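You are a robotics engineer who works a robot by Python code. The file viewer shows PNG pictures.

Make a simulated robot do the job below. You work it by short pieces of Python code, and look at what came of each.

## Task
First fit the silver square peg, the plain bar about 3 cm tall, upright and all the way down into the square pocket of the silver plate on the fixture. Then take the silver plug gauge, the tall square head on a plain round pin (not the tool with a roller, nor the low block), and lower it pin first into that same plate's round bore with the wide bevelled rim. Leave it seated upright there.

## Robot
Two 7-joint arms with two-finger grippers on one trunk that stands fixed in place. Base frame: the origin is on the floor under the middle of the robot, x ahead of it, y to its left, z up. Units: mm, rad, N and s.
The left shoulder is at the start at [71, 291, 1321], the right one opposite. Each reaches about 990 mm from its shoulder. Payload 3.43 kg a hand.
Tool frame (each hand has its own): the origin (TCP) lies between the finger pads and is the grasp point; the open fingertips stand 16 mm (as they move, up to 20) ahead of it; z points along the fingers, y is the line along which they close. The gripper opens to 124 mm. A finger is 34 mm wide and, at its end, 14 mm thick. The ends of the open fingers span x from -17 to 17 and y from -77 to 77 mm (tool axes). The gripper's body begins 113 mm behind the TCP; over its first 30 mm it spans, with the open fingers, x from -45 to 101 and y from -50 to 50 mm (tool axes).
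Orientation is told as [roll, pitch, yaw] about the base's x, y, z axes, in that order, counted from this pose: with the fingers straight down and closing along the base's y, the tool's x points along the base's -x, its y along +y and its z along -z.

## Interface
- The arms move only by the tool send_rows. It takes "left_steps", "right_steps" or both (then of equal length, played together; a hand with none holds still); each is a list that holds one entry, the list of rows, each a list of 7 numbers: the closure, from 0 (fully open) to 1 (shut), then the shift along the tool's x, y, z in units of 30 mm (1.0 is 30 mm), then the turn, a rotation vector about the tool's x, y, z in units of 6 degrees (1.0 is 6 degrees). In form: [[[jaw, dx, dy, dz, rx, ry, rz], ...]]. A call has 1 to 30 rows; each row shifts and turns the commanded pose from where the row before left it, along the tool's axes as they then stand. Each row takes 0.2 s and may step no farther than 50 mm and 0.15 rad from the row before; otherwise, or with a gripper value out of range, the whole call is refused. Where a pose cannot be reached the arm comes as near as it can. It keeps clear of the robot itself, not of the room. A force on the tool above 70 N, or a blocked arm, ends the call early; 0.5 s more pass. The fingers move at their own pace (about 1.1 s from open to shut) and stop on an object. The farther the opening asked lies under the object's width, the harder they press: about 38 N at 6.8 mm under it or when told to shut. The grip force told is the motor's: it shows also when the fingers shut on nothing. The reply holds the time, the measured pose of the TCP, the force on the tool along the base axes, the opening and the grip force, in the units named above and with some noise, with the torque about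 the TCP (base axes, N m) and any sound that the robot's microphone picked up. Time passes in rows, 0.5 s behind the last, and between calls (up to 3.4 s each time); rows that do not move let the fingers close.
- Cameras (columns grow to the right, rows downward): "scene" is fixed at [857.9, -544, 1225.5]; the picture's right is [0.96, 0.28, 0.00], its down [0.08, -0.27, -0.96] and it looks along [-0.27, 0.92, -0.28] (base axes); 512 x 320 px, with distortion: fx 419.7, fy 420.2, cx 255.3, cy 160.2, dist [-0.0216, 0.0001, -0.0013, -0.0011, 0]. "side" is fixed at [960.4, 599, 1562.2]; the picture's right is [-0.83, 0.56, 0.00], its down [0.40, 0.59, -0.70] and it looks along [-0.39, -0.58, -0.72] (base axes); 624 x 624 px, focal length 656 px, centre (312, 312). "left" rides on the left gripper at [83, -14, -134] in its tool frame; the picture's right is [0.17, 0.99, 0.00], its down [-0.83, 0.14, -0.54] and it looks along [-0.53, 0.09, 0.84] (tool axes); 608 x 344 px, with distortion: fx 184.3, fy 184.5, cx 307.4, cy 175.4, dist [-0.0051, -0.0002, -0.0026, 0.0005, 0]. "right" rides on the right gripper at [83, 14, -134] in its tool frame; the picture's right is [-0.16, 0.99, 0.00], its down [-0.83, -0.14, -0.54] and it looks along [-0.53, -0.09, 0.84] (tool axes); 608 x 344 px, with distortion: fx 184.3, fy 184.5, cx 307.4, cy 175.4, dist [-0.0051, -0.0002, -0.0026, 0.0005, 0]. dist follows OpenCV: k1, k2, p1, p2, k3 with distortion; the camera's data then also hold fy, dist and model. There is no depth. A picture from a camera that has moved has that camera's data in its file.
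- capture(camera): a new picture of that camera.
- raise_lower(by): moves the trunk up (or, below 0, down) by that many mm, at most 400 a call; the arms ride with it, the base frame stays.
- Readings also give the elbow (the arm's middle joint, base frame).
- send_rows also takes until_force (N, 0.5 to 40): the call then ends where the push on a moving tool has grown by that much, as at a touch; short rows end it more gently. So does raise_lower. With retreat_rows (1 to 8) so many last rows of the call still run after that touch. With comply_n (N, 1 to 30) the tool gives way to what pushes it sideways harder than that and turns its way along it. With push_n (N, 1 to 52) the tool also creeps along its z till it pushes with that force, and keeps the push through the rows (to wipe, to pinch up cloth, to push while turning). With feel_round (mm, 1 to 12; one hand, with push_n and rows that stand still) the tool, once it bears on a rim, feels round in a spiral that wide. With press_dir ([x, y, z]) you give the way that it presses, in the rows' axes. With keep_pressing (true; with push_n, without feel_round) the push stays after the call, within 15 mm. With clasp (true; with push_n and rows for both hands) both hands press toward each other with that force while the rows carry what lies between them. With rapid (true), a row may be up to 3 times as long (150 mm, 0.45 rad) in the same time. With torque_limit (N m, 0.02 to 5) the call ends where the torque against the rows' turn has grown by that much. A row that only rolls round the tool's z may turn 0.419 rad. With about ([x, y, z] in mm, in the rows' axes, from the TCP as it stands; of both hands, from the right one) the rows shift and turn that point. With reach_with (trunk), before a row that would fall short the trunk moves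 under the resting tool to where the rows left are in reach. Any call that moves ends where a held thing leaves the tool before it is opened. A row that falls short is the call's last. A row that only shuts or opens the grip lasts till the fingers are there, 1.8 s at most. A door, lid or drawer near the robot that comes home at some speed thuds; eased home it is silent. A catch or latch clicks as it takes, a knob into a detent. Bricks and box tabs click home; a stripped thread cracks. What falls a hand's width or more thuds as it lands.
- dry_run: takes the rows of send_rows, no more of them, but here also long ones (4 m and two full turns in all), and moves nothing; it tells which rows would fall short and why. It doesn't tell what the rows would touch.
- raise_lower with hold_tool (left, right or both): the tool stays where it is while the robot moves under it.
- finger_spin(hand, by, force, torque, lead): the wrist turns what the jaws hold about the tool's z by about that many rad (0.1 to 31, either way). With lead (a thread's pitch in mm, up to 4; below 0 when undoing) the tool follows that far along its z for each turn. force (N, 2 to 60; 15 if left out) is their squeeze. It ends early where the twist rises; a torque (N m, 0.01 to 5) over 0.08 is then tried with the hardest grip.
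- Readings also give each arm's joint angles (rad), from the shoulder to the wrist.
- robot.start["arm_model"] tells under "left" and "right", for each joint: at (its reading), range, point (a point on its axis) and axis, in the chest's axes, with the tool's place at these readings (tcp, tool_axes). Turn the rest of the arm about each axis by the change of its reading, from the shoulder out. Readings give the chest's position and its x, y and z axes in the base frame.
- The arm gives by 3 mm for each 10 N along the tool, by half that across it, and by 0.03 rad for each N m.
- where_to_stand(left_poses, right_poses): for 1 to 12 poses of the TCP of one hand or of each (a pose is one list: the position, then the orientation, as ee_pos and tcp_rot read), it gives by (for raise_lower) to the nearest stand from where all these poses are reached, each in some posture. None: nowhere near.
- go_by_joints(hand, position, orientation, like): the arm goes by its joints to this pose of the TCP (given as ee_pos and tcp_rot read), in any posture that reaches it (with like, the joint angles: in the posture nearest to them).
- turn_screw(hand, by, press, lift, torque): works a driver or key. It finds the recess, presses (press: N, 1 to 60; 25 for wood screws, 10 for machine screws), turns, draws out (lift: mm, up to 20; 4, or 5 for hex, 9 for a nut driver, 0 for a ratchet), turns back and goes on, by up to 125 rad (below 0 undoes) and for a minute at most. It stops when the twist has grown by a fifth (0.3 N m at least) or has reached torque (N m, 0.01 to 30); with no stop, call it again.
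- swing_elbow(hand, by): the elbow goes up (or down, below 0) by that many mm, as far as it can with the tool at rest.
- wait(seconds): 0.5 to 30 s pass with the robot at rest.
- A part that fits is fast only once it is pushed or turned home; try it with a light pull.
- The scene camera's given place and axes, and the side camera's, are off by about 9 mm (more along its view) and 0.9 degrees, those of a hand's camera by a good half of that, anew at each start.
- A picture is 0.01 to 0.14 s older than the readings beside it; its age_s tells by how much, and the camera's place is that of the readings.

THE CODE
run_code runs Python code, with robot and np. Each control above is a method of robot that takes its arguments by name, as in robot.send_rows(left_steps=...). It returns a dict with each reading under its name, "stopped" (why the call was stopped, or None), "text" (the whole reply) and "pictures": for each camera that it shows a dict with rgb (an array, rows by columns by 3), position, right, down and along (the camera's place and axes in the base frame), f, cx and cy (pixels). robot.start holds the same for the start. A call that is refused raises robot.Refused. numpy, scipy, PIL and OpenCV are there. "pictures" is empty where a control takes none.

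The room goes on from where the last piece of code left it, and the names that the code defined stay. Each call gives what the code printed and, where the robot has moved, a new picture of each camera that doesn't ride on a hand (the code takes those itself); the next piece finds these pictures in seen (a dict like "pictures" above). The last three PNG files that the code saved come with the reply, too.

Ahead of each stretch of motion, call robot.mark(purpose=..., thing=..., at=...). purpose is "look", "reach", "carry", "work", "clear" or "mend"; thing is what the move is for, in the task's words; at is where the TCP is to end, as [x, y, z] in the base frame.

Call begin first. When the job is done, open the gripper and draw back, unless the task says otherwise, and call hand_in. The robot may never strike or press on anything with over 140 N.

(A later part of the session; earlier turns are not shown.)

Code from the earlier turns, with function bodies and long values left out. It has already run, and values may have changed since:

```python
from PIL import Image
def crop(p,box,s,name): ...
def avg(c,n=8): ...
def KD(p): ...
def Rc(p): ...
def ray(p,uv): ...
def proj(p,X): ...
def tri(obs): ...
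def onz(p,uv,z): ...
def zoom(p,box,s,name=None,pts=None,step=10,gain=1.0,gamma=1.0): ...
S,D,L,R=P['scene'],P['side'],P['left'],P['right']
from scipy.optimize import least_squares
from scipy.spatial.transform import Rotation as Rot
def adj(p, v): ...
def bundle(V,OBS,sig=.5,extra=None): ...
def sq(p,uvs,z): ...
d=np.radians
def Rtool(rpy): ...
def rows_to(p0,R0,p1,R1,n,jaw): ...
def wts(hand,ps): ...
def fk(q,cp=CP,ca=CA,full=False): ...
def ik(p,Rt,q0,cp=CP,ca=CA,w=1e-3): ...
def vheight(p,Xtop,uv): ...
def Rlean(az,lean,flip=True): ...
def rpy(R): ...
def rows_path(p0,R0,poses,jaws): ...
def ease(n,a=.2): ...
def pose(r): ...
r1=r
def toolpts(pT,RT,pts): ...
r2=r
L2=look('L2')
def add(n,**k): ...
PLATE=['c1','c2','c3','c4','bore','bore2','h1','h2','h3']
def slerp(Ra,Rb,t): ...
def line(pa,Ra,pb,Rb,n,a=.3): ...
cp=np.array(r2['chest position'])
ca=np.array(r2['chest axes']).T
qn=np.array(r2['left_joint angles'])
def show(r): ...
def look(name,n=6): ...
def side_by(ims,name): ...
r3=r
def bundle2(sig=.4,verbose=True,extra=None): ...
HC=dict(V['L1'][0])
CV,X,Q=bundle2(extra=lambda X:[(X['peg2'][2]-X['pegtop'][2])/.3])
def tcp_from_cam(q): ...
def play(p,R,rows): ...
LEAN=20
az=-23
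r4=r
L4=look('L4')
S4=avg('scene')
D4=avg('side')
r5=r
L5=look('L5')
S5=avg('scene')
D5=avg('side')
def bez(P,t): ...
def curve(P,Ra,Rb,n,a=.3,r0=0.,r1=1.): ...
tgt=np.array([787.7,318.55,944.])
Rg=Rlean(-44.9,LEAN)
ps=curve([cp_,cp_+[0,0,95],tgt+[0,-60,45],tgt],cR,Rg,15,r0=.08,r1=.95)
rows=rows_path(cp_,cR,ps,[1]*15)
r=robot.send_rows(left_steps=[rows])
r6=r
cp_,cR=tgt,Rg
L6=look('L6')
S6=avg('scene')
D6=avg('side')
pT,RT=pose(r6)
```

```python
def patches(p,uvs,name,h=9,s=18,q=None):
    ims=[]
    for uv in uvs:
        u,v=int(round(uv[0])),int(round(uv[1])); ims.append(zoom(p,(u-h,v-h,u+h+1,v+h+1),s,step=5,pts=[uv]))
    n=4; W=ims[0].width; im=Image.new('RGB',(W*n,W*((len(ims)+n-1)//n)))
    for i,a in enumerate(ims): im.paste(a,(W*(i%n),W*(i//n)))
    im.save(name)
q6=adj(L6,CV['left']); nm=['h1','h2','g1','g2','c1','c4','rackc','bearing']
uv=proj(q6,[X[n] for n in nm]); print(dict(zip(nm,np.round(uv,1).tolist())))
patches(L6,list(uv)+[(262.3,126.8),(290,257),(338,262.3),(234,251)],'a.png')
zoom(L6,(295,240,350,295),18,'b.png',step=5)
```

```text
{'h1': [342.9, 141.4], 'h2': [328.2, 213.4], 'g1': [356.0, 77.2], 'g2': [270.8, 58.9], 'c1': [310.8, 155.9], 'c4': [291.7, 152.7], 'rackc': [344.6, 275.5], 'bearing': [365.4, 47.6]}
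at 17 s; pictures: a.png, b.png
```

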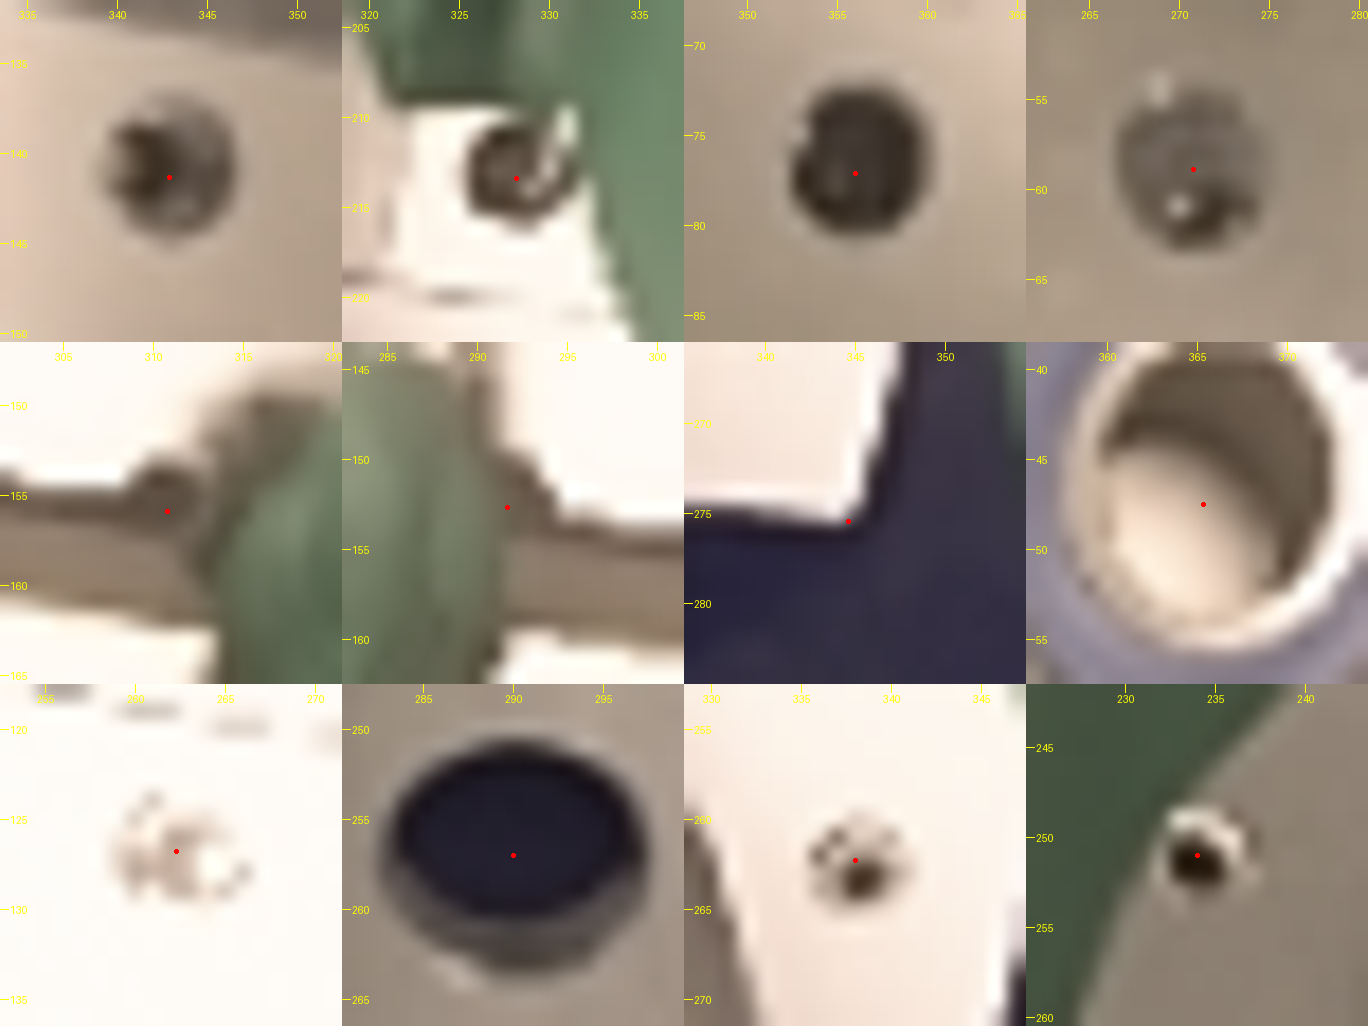

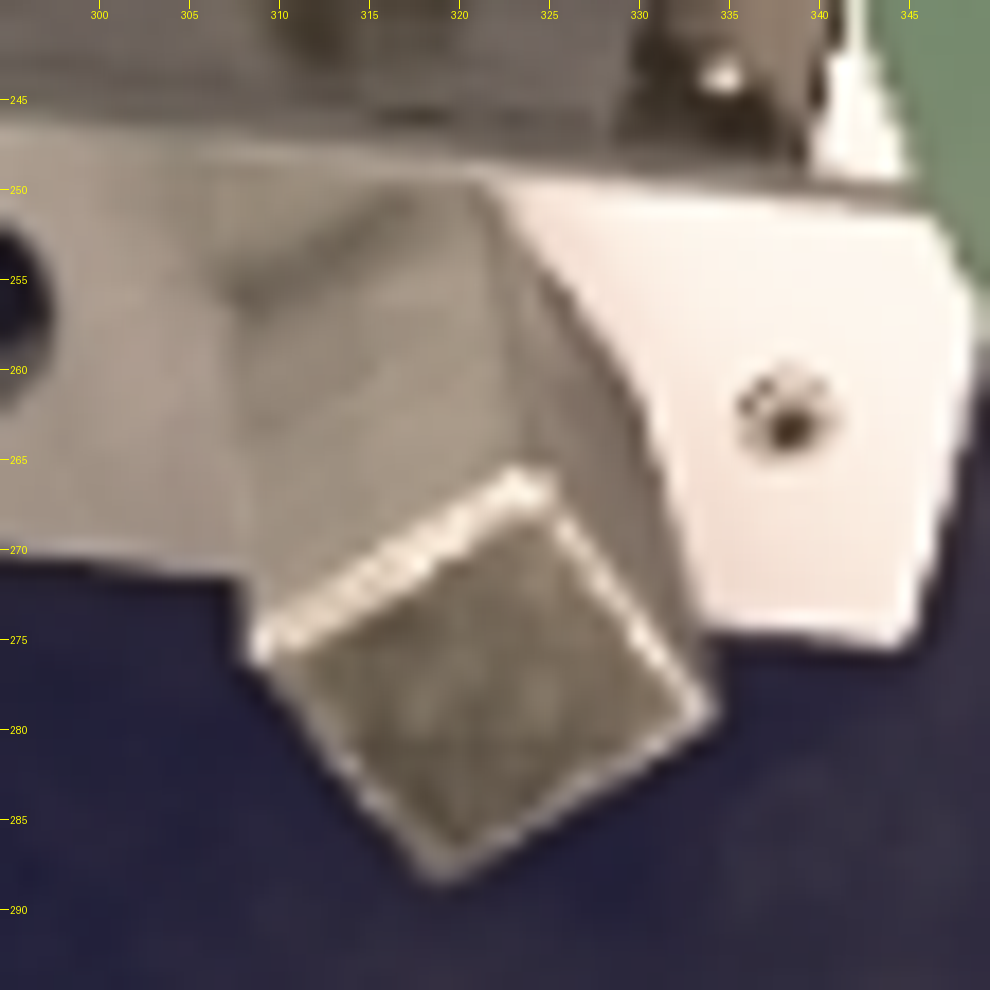

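```python
for n,uv in dict(h1=(342.9,140.9),h2=(328.3,213.0),g1=(356.1,76.4),g2=(270.6,58.9),c1=(310.6,155.6),rackc=(345,275.7),gtop=(321.2,277.0),bearing=(365.6,46.3)).items(): add(n,L6=uv)
add('h4',L6=(262.4,126.9),D=(256.9,557.2),L0=(279.5,236.8)); PLATE.append('h4')
add('rackhole',L6=(290,257),D=(392.2,534.2),L0=(308.3,207.1),S=(298.3,172.5))
add('peg2',L4=(300.6,171.3))
CV,X,Q=bundle2(verbose=False,extra=lambda X:[(X['peg2'][2]-X['pegtop'][2])/.3])
for n in ['bore','bore2','gtop','rackhole','rackc','peg2','h1','h2','h3','h4']: print(n,X[n])
C=np.array([X['c%d'%i] for i in (1,2,3,4)]); PK=C.mean(0); print('pocket',PK,(X['bore']+X['bore2'])/2)
for a,b in [('bore','bore2'),('h2','h3'),('h1','h4'),('g1','g2'),('h2','h1'),('h3','h4'),('h3','g3')]:
    e=X[b]-X[a]; print(a,b,np.round(np.linalg.norm(e),1),np.round(np.degrees(np.arctan2(e[1],e[0])),2))
p4,R4=tcp_from_cam(Q['L4']); p6,R6=tcp_from_cam(Q['L6']); print(p4,np.round(rpy(R4),4),p6,np.round(rpy(R6),4))
cor=[(291.2,159.0),(313.7,162.2),(310.2,184.8),(287.4,181.6)]
sq(Q['L4'],cor,X['peg2'][2]); zt6=X['peg2'][2]+p6[2]-p4[2]; sq(Q['L6'],cor,zt6)
ctr=onz(Q['L6'],(300.7,171.8),zt6); print('peg centre',ctr,'offset to pocket',PK-ctr)
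sq(Q['L6'],[(308,275.3),(323.6,265),(334.6,279),(319,289)],X['gtop'][2])
print('peg bottom in scene', proj(Q['S'],ctr-[0,0,30]+np.array([[0,-13.8,0],[13.8,0,0],[-13.8,0,0]])))
zoom(S6,(315,160,345,200),24,'a.png',step=5,pts=proj(Q['S'],np.vstack([ctr-[0,0,30]+np.array([[0,-13.8,0],[13.8,0,0],[-13.8,0,0]]),ctr+np.array([[0,-13.8,0],[13.8,0,0]]),C])))
```

```text
rms 0.5917768358485842 pad [ 11.93  27.71 -20.11]
left [ 5.8 -0.7 14.9] [ 0.39  0.07 -0.19]
right [ 3.7 -1.2 -7.6] [0.19 0.01 0.13]
scene [ 6.3 -4.1  5. ] [-1.4   0.83  0.96]
side [-0.5 -6.  -1.7] [-0.44  0.09 -0.22]
L0 [ 0.33 -0.16  0.07] [ 0.04  0.07 -0.02]
L1 [-0.31  0.23  0.07] [-0.03 -0.05 -0.02]
L2 [ 1.06  0.05 -0.58] [-0.    0.03 -0.  ]
L3 [-0.44 -0.13  0.55] [ 0.01 -0.01  0.03]
L4 [0.39 0.18 0.02] [-0.01  0.02  0.  ]
L6 [0.09 0.17 0.05] [-0.01 -0.01  0.01]
bore [761.05 287.62 891.67]
bore2 [819.51 346.11 891.59]
gtop [689.2  363.92 927.15]
rackhole [710.94 387.8  899.61]
rackc [651.58 351.42 900.  ]
peg2 [794.61  65.6  889.02]
h1 [782.8  266.45 891.57]
h2 [725.46 323.68 891.6 ]
h3 [783.88 382.21 891.63]
h4 [841.58 325.18 891.64]
pocket [790.11 316.52 891.6 ] [790.28 316.86 891.63]
bore bore2 82.7 45.02
h2 h3 82.7 45.05
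h1 h4 83.1 44.97
g1 g2 82.6 44.82
h2 h1 81.0 -44.94
h3 h4 81.1 -44.66
h3 g3 224.3 -45.09
[792.7   66.63 896.66] [-0.    0.35  2.74] [788.82 318.04 943.2 ] [0.   0.35 2.36]
[794.1  65.8 889. ] [18.4 19.2 19.1 19. ] [67.5 67.7 67.  65.5]
[789.8 316.8 935.6] [18.4 19.2 19.1 19. ] [45.9 46.2 45.4 44. ]
peg centre [789.95 316.62 935.56] offset to pocket [  0.16  -0.1  -43.96]
[689.1 364.  927.2] [19.  20.4 19.3 20.3] [ 0.4 88.8  0.  88.1]
peg bottom in scene [[328.5  185.9 ]
 [335.66 184.17]
 [322.71 183.11]]
at 17 s; pictures: a.png
```

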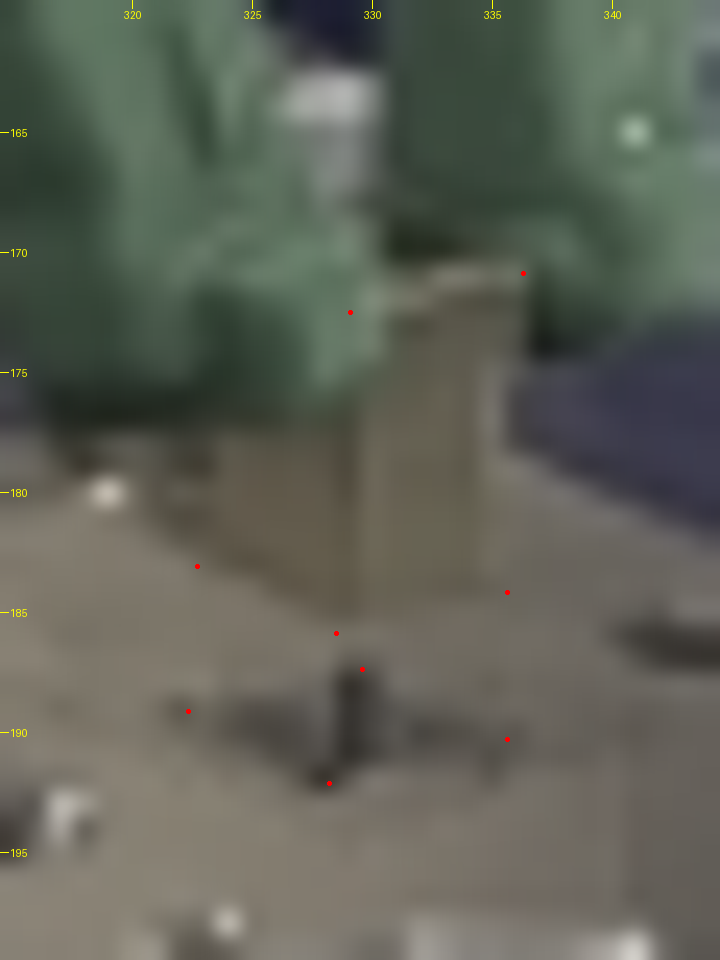

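```python
Rz=lambda a: Rot.from_rotvec([0,0,d(a)]).as_matrix()
steps=[4,4,3]+[2]*3+[1.5]*8; zz=np.cumsum(steps)
ps=[(cp_+np.array([.25,.05,0])*min(1,(i+1)/2)-[0,0,z],Rz(-.3*min(1,(i+1)/2))@cR) for i,z in enumerate(zz)]
rows=rows_path(cp_,cR,ps,[1]*len(ps))
robot.mark(purpose='carry',thing='silver square peg',at=[788,318.6,919])
r=robot.send_rows(left_steps=[rows],until_force=5); show(r); r7=r
L7=look('L7'); S7=avg('scene'); D7=avg('side'); pT,RT=pose(r7)
zoom(L7,(240,110,370,230),9,'a.png',step=5,pts=proj(adj(L7,CV['left']),list(X.values())))
side_by([zoom(S7,(300,150,360,210),14,step=5),zoom(D7,(255,480,335,580),8)],'b.png')
```

```text
{'t': 19.1, 'stopped': "stopped in row 9 (left hand): the force on the tool changed by as much as was asked; the commanded pose now lies on the row's line, as far along as the tool got", 'left_ee_pos': [787.7, 317.9, 928.7], 'left_tcp_rot': [0.001, 0.352, 2.353], 'left_wrist_force': [-1.8, -0.5, 0.3], 'left_moment': [-0.03, -0.02, -0.01], 'left_grip_width': 19.3, 'left_grasp_force': 37.7, 'left_joint angles': [2.473, 0.56, -1.881, 1.072, -1.187, 0.37, -1.765]}
["stopped in row 9 (left hand): the force on the tool changed by as much as was asked; the commanded pose now lies on the row's line, as far along as the tool got"]
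at 19 s; pictures: scene, side, a.png, b.png
```

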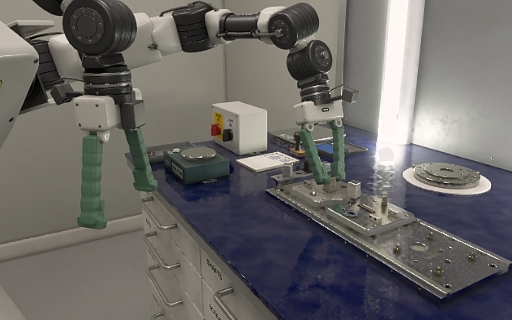

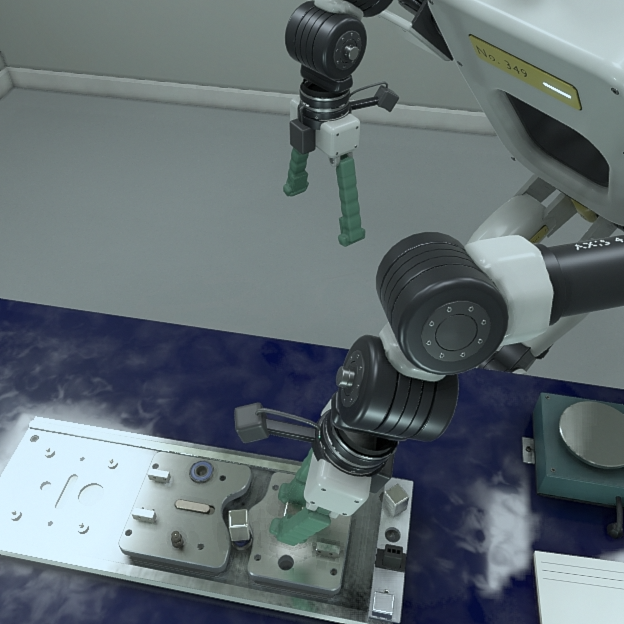

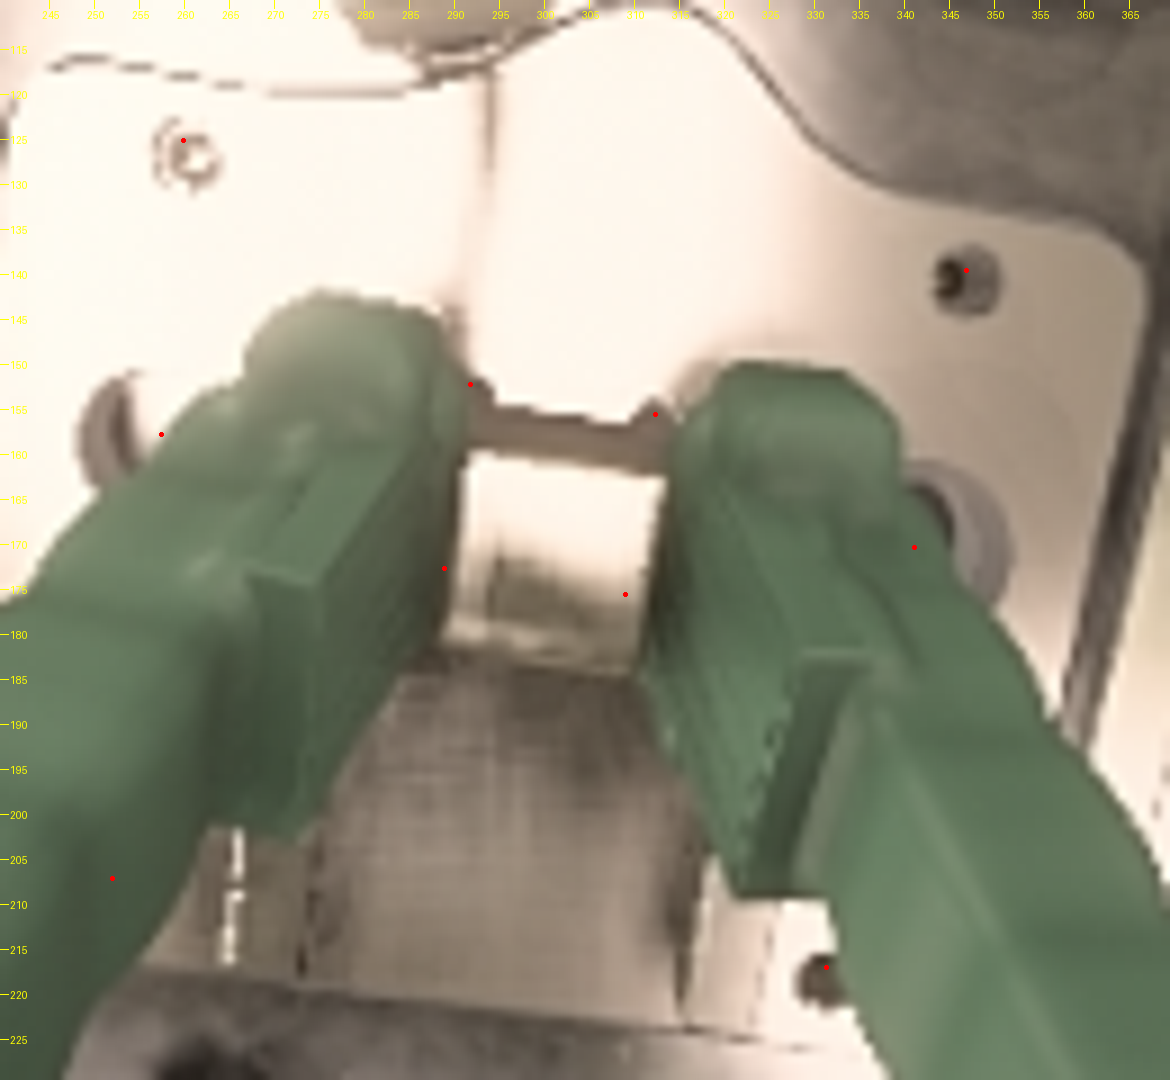

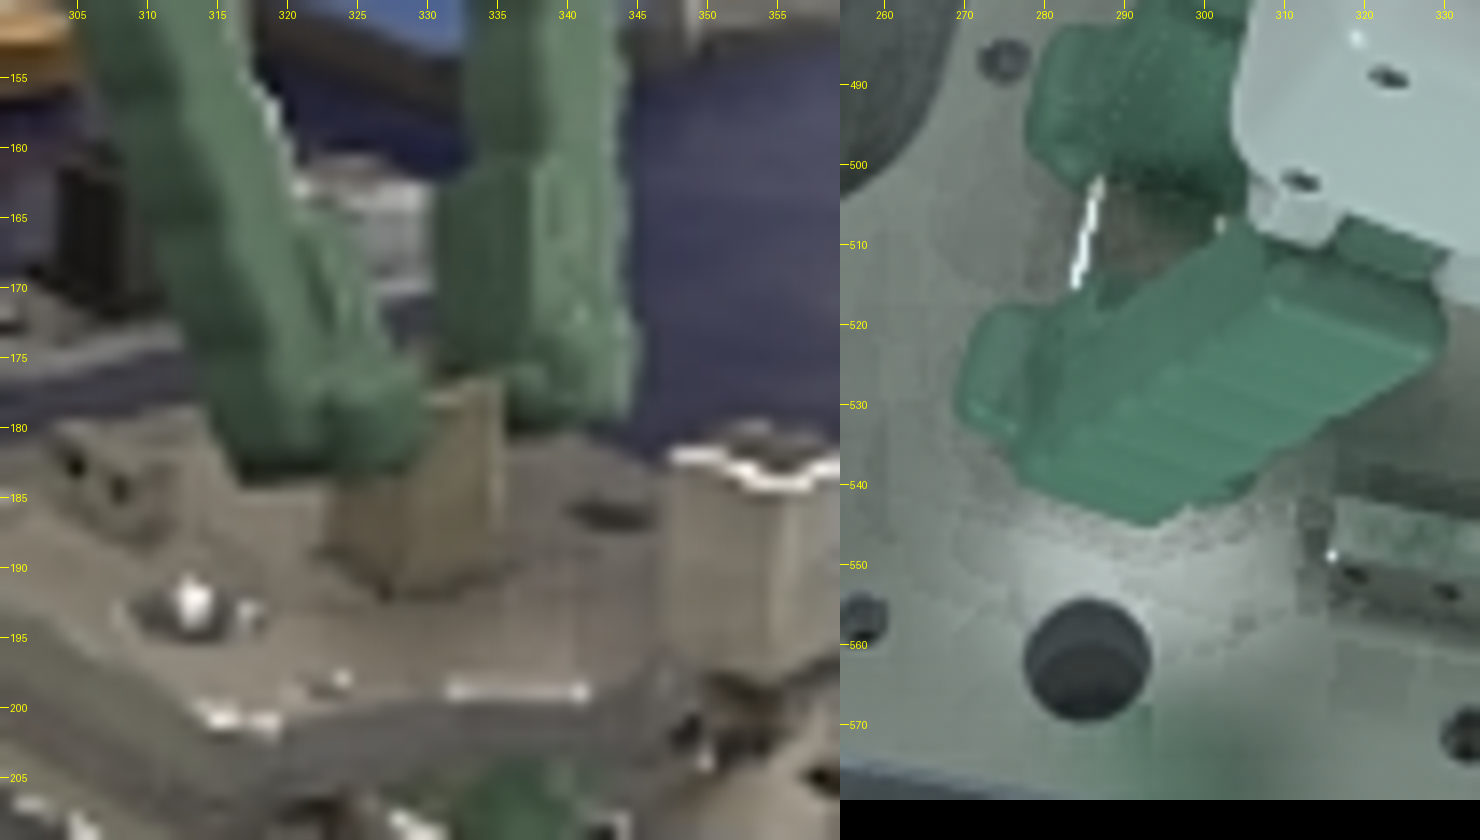

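```python
def pnp(p,obs,sp=1.5,sr=.003):
    q0=adj(p,CV['left']); Xs=np.array([X[n] for n in obs]); U=np.array(list(obs.values()),float)
    s=least_squares(lambda v: np.r_[((proj(adj(q0,v),Xs)-U)/.3).ravel(),v[:3]/sp,v[3:]/sr],np.zeros(6),x_scale=[1,1,1,.005,.005,.005])
    q=adj(q0,s.x); print('pnp',s.x[:3],np.degrees(s.x[3:]),np.round(proj(q,Xs)-U,1).tolist()); return q
q7=adj(L7,CV['left']); nm=['h1','h2','g1','g2','c1','c4','rackc','h4','rackhole','gtop']
uv=proj(q7,[X[n] for n in nm]); print(dict(zip(nm,np.round(uv,1).tolist())))
patches(L7,list(uv),'a.png')
side_by([zoom(L6,(280,145,322,192),16,step=5),zoom(L7,(280,145,322,192),16,step=5)],'b.png')
```

```text
{'h1': [346.9, 139.6], 'h2': [331.4, 217.0], 'g1': [361.0, 69.6], 'g2': [268.3, 50.6], 'c1': [312.3, 155.6], 'c4': [291.8, 152.2], 'rackc': [349.4, 283.3], 'h4': [259.9, 125.1], 'rackhole': [290.8, 264.4], 'gtop': [324.7, 286.7]}
at 19 s; pictures: a.png, b.png
```

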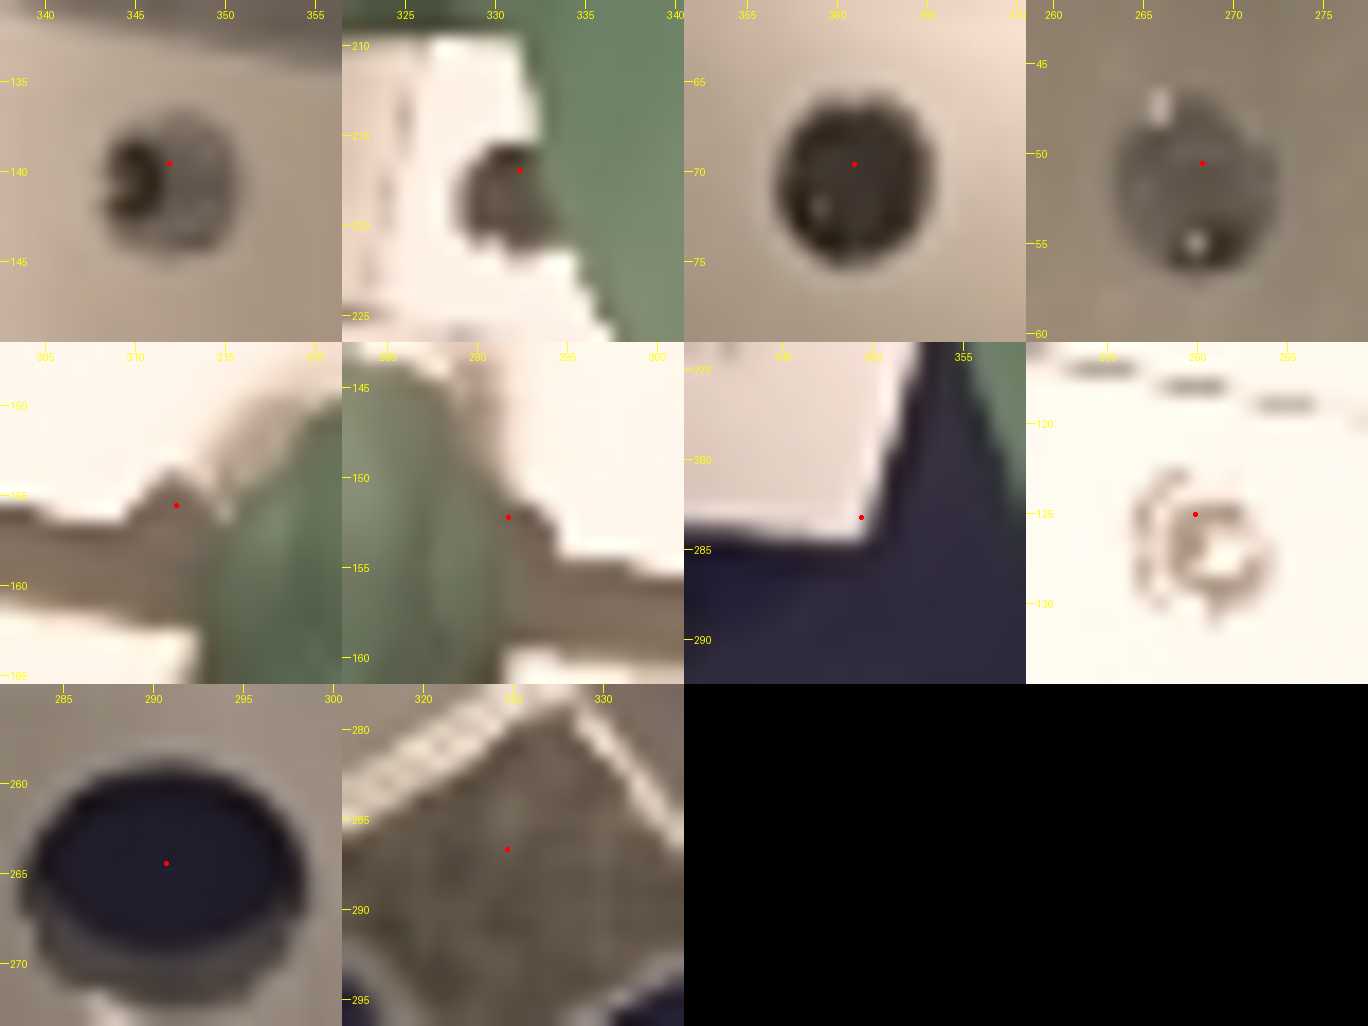

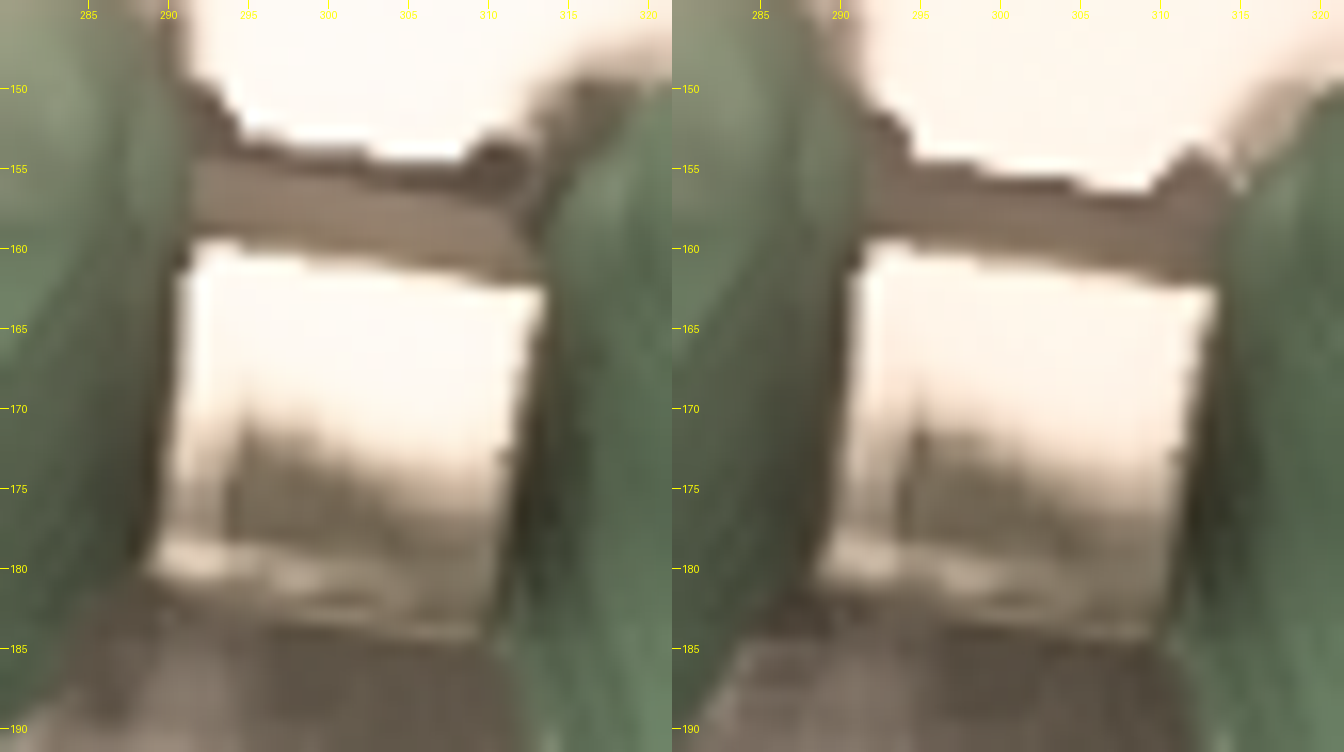

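```python
q7=pnp(L7,dict(h1=(346.9,140.7),h2=(331.5,218.4),g1=(360.9,70.5),g2=(268,51.6),h4=(260.2,126.5),rackhole=(290.6,265.6),rackc=(349.7,284.7)))
p7,R7=tcp_from_cam(q7); print(p7,np.round(rpy(R7),4))
zt7=X['peg2'][2]+p7[2]-p4[2]; ctr=onz(q7,(300.7,171.8),zt7); off=PK-ctr
fw=np.array([1,-1,0])/2**.5; lt=np.array([1,1,0])/2**.5
print('peg centre',ctr,'offset fwd,left',off@fw,off@lt, 'bottom',zt7-30-PK[2]); sq(q7,cor,zt7)
pb=[ctr-[0,0,30]+fw*9.7+lt*t for t in (-6,0,6)]; print(proj(q7,pb), proj(q7,[PK+fw*10+lt*t for t in (-6,0,6)]))
pb=[onz(Q['L6'],(300.7,171.8),zt6)-[0,0,30]+fw*9.7+lt*t for t in (-6,0,6)]; print(proj(Q['L6'],pb), proj(Q['L6'],[PK+fw*10+lt*t for t in (-6,0,6)]))
for nm_,p in (('L4',L4),('L6',L6),('L7',L7)):
    print(nm_); print(np.round(p['flt'][150:163,[296,302,308]].mean(2)).T)
```

```text
pnp [ 0.18 -1.03  0.43] [ 0.05 -0.06  0.04] [[0.1, -0.0], [-0.0, -0.2], [0.1, 0.1], [0.1, 0.1], [-0.4, -0.2], [0.2, 0.2], [-0.1, -0.1]]
[788.82 318.7  928.82] [0.   0.35 2.36]
peg centre [789.94 317.26 921.18] offset fwd,left 0.6419912100111387 -0.40095713105814657 bottom -0.41731398953766075
[789.8 317.4 921.2] [18.4 19.2 19.1 19. ] [45.5 45.7 45.  43.5]
[[307.6  156.94]
 [301.49 156.  ]
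 [295.33 155.05]] [[308.19 156.09]
 [302.06 155.14]
 [295.88 154.19]]
[[307.67 156.95]
 [301.56 155.96]
 [295.41 154.97]] [[306.9  154.91]
 [301.21 153.98]
 [295.5  153.06]]
L4
[[ 63.  51.  43.  41.  43.  30.  22.  24.  33.  75. 160. 230. 223.]
 [ 48.  45.  40.  36.  35.  38.  25.  23.  23.  35.  85. 171. 191.]
 [ 43.  42.  38.  36.  35.  33.  30.  24.  24.  22.  27.  80. 168.]]
L6
[[249. 250. 250. 181.  91. 111. 124. 125. 122. 116. 155. 247. 249.]
 [250. 249. 250. 250. 153.  90. 108. 129. 129. 127. 127. 199. 248.]
 [249. 249. 248. 249. 248. 116.  80. 107. 125. 126. 125. 120. 209.]]
L7
[[246. 246. 245. 246. 242. 121. 103. 109. 108. 110. 152. 241. 246.]
 [246. 246. 246. 245. 246. 246.  99. 108. 116. 113. 120. 187. 245.]
 [247. 246. 246. 245. 245. 246. 243. 102. 103. 111. 109. 117. 200.]]
at 19 s; pictures: none, as the robot has not moved
```

```python
cR=Rz(-.3)@cR
def wrows(dps,jaw,R): return [[float(jaw)]+[float(v) for v in R.T@np.array(dp,float)/30]+[0,0,0] for dp in dps]
dn=np.array([0,0,-1.])
rows=wrows([fw*.6-lt*.45-dn*.2]+[dn*.7,dn*1,dn*1.3]+[dn*1.5]*9,1,cR)
robot.mark(purpose='carry',thing='silver square peg',at=[788.2,317.6,919])
r=robot.send_rows(left_steps=[rows],until_force=8); show(r); r8=r
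L8=look('L8'); S8=avg('scene'); D8=avg('side'); pT,RT=pose(r8)
zoom(L8,(240,110,370,230),9,'a.png',step=5,pts=proj(adj(L8,CV['left']),list(X.values())))
side_by([zoom(S8,(300,150,360,210),14,step=5),zoom(D8,(255,480,335,580),8)],'b.png')
```

```text
{'t': 22.2, 'stopped': "stopped in row 13 (left hand): the force on the tool changed by as much as was asked; the commanded pose now lies on the row's line, as far along as the tool got", 'left_ee_pos': [787.8, 317.8, 920.0], 'left_tcp_rot': [0.001, 0.352, 2.353], 'left_wrist_force': [-1.6, 0.9, 2.0], 'left_moment': [-0.04, 0.04, 0.04], 'left_grip_width': 19.3, 'left_grasp_force': 38.1, 'left_joint angles': [2.457, 0.56, -1.88, 1.07, -1.175, 0.363, -1.763]}
["stopped in row 13 (left hand): the force on the tool changed by as much as was asked; the commanded pose now lies on the row's line, as far along as the tool got"]
at 22 s; pictures: scene, side, a.png, b.png
```

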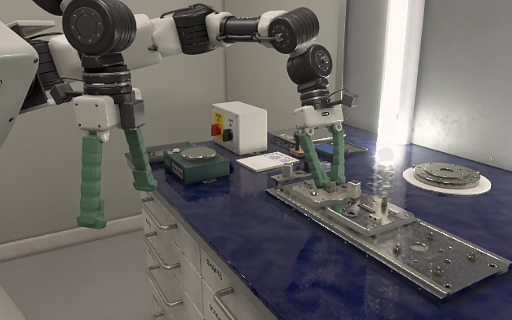

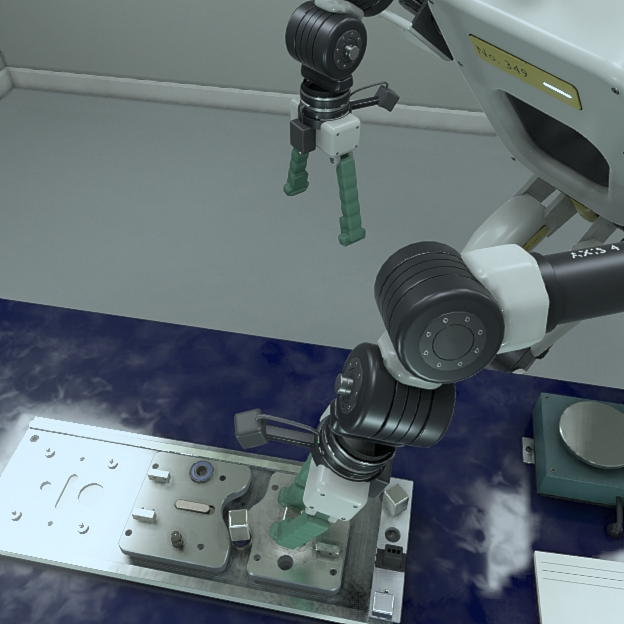

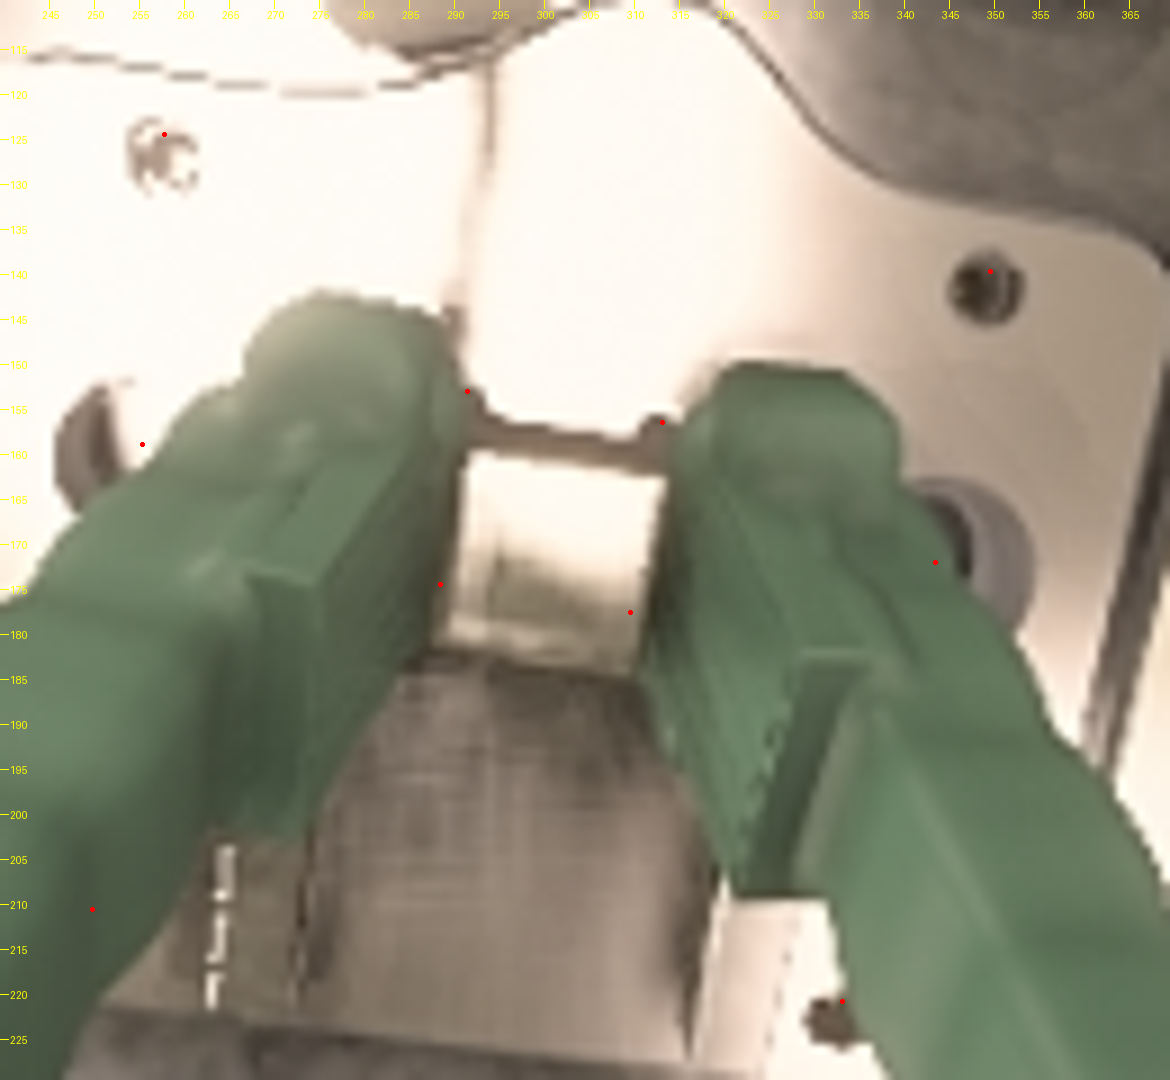

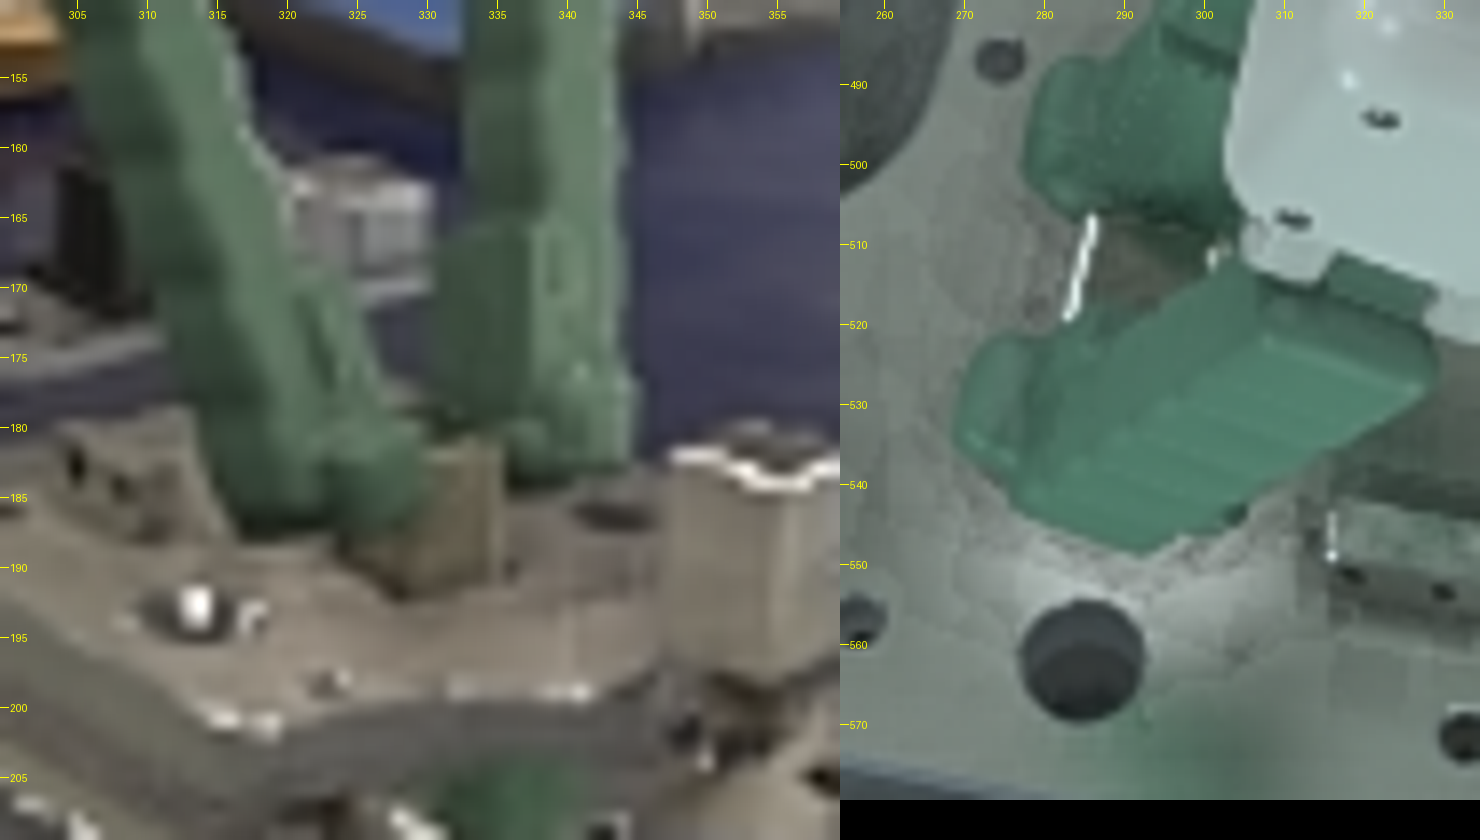

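```python
def ring(c,h,n=9): 
    return [c+fw*a*h+lt*b*h for t in np.linspace(-1,1,n) for a,b in ((t,1),(t,-1),(1,t),(-1,t))]
ims=[]
for dep in (None,9.3,12):
    pts=None if dep is None else proj(Q['L2'],ring(PK,10)+ring(PK-[0,0,dep],10))
    ims.append(zoom(L2,(14,270,66,314),11,step=5,pts=pts,gamma=1.0,gain=1.4))
side_by(ims,'a.png')
ims=[]
for dep in (None,9.3,12):
    pts=None if dep is None else proj(Q['D'],ring(PK,10)+ring(PK-[0,0,dep],10))
    ims.append(zoom(D,(277,508,311,544),16,step=5,pts=pts,gamma=2.0,gain=1.8))
side_by(ims,'b.png')
side_by([zoom(D,(286,478,316,506),20,step=5,gamma=1.5,gain=1.8),zoom(D,(270,548,300,576),20,step=5,gamma=1.5,gain=1.8),zoom(L2,(55,297,90,329),17,step=5,gain=1.4)],'c.png')
```

```text
at 22 s; pictures: a.png, b.png, c.png
```

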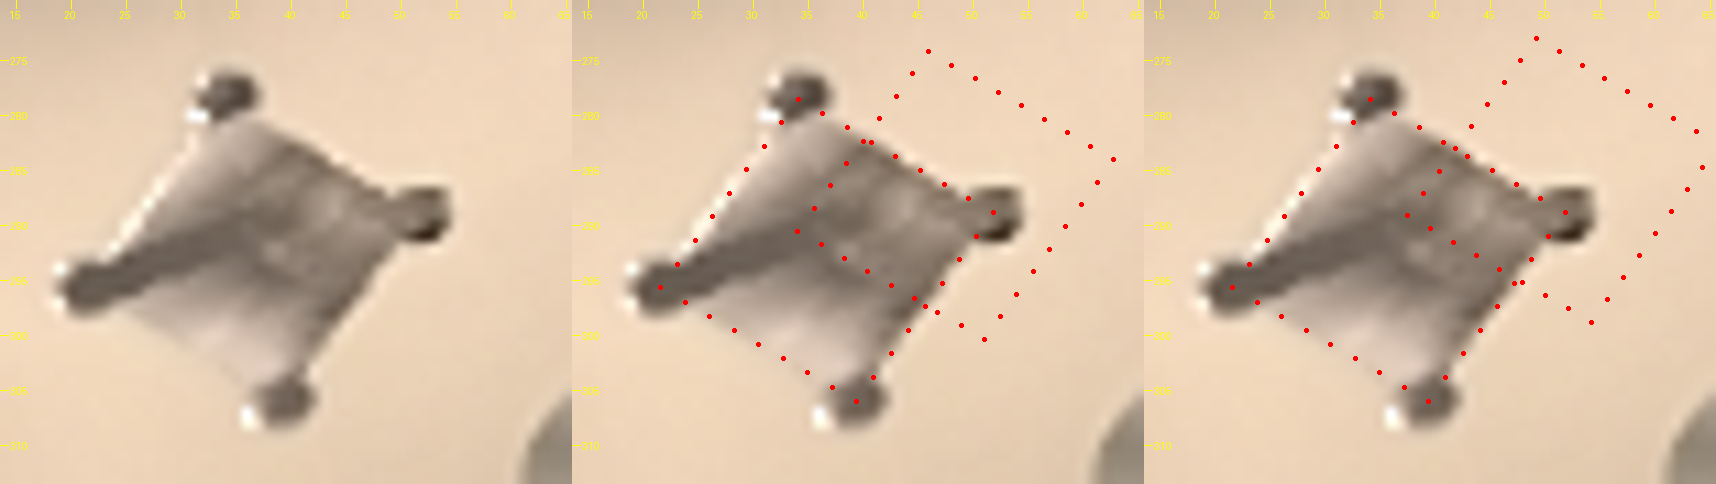

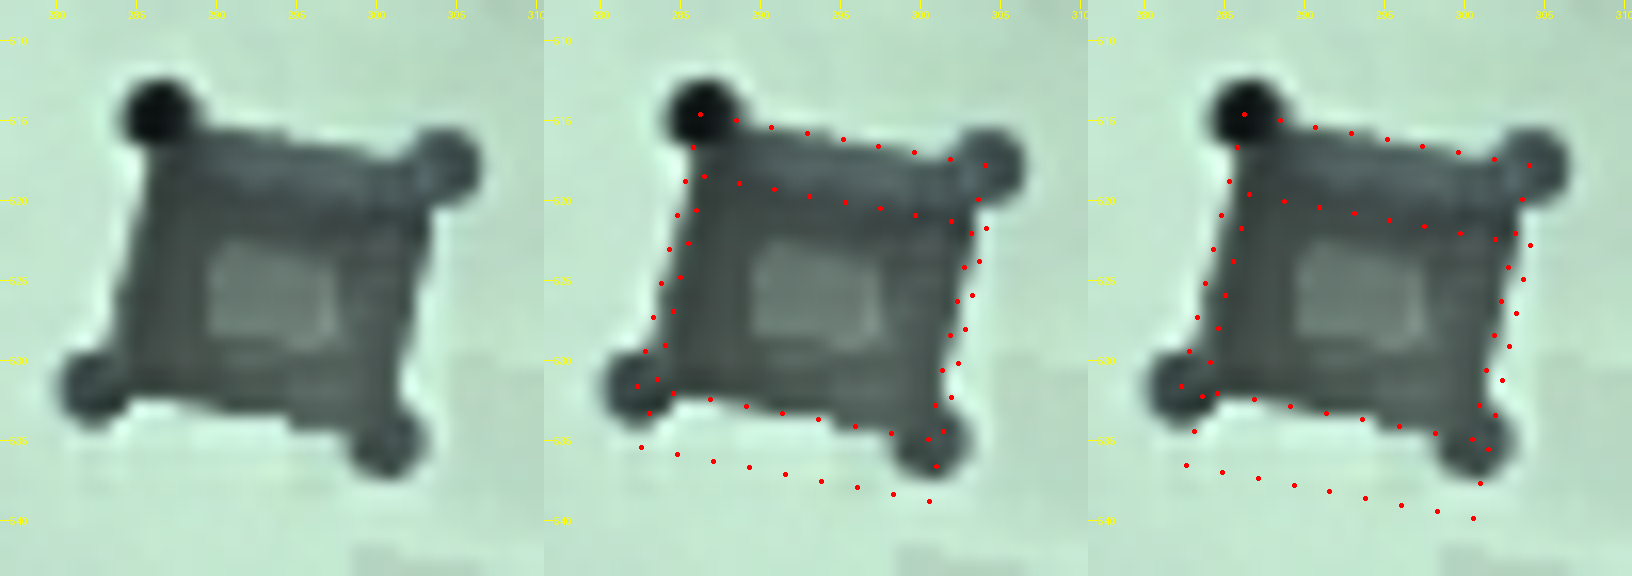

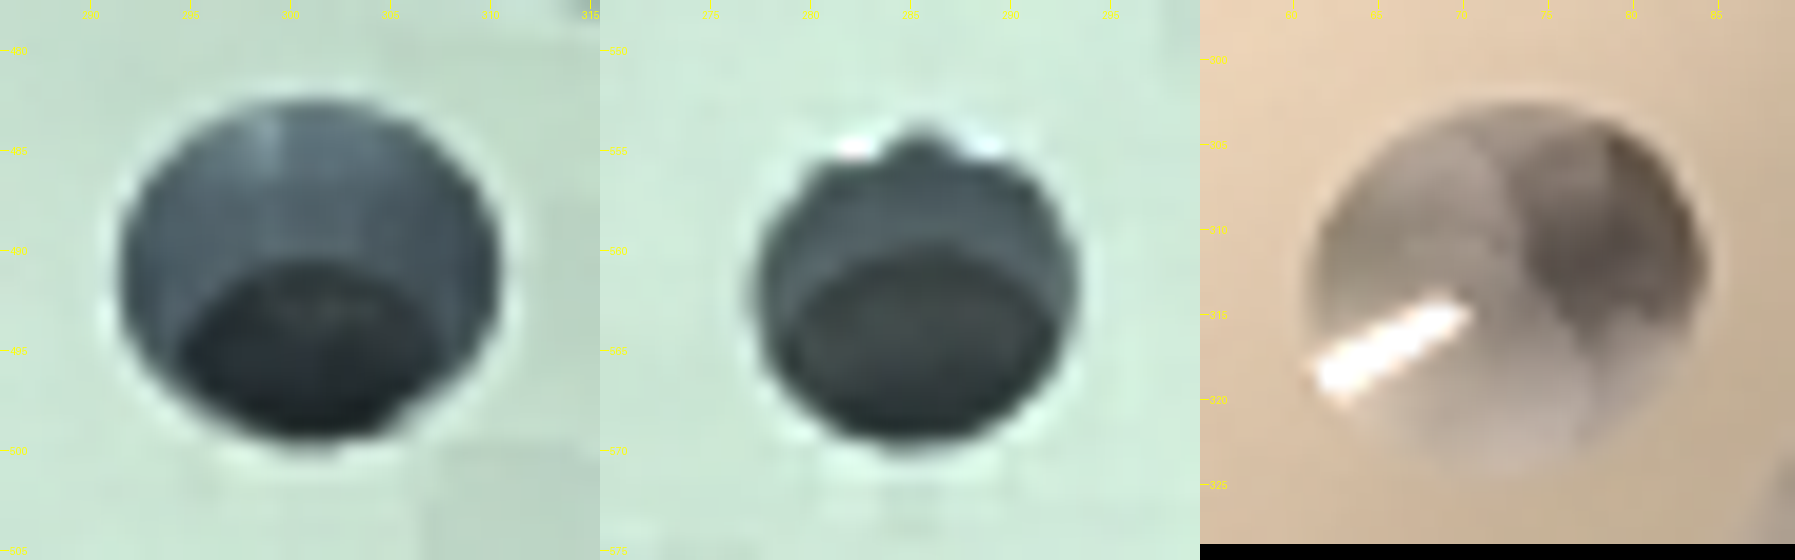

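```python
robot.mark(purpose='work',thing='silver square peg',at=[787.8,317.8,919.5])
r=robot.send_rows(left_steps=[[[1,0,0,0,0,0,0]]*4],push_n=15,press_dir=[float(v) for v in cR.T@dn]); show(r); r9=r
L9=look('L9'); S9=avg('scene'); D9=avg('side'); pT,RT=pose(r9)
side_by([zoom(L8,(245,115,365,230),6,step=5),zoom(L9,(245,115,365,230),6,step=5)],'a.png')
side_by([zoom(S8,(300,160,360,210),12,step=5),zoom(S9,(300,160,360,210),12,step=5)],'b.png')
```

```text
{'t': 23.1, 'stopped': None, 'left_ee_pos': [787.6, 317.7, 919.8], 'left_tcp_rot': [0.0, 0.355, 2.354], 'left_wrist_force': [-1.1, 1.9, 14.3], 'left_moment': [0.02, 0.1, -0.02], 'left_grip_width': 19.3, 'left_grasp_force': 37.8, 'left_joint angles': [2.456, 0.564, -1.878, 1.075, -1.169, 0.356, -1.761]}
at 23 s; pictures: scene, side, a.png, b.png
```

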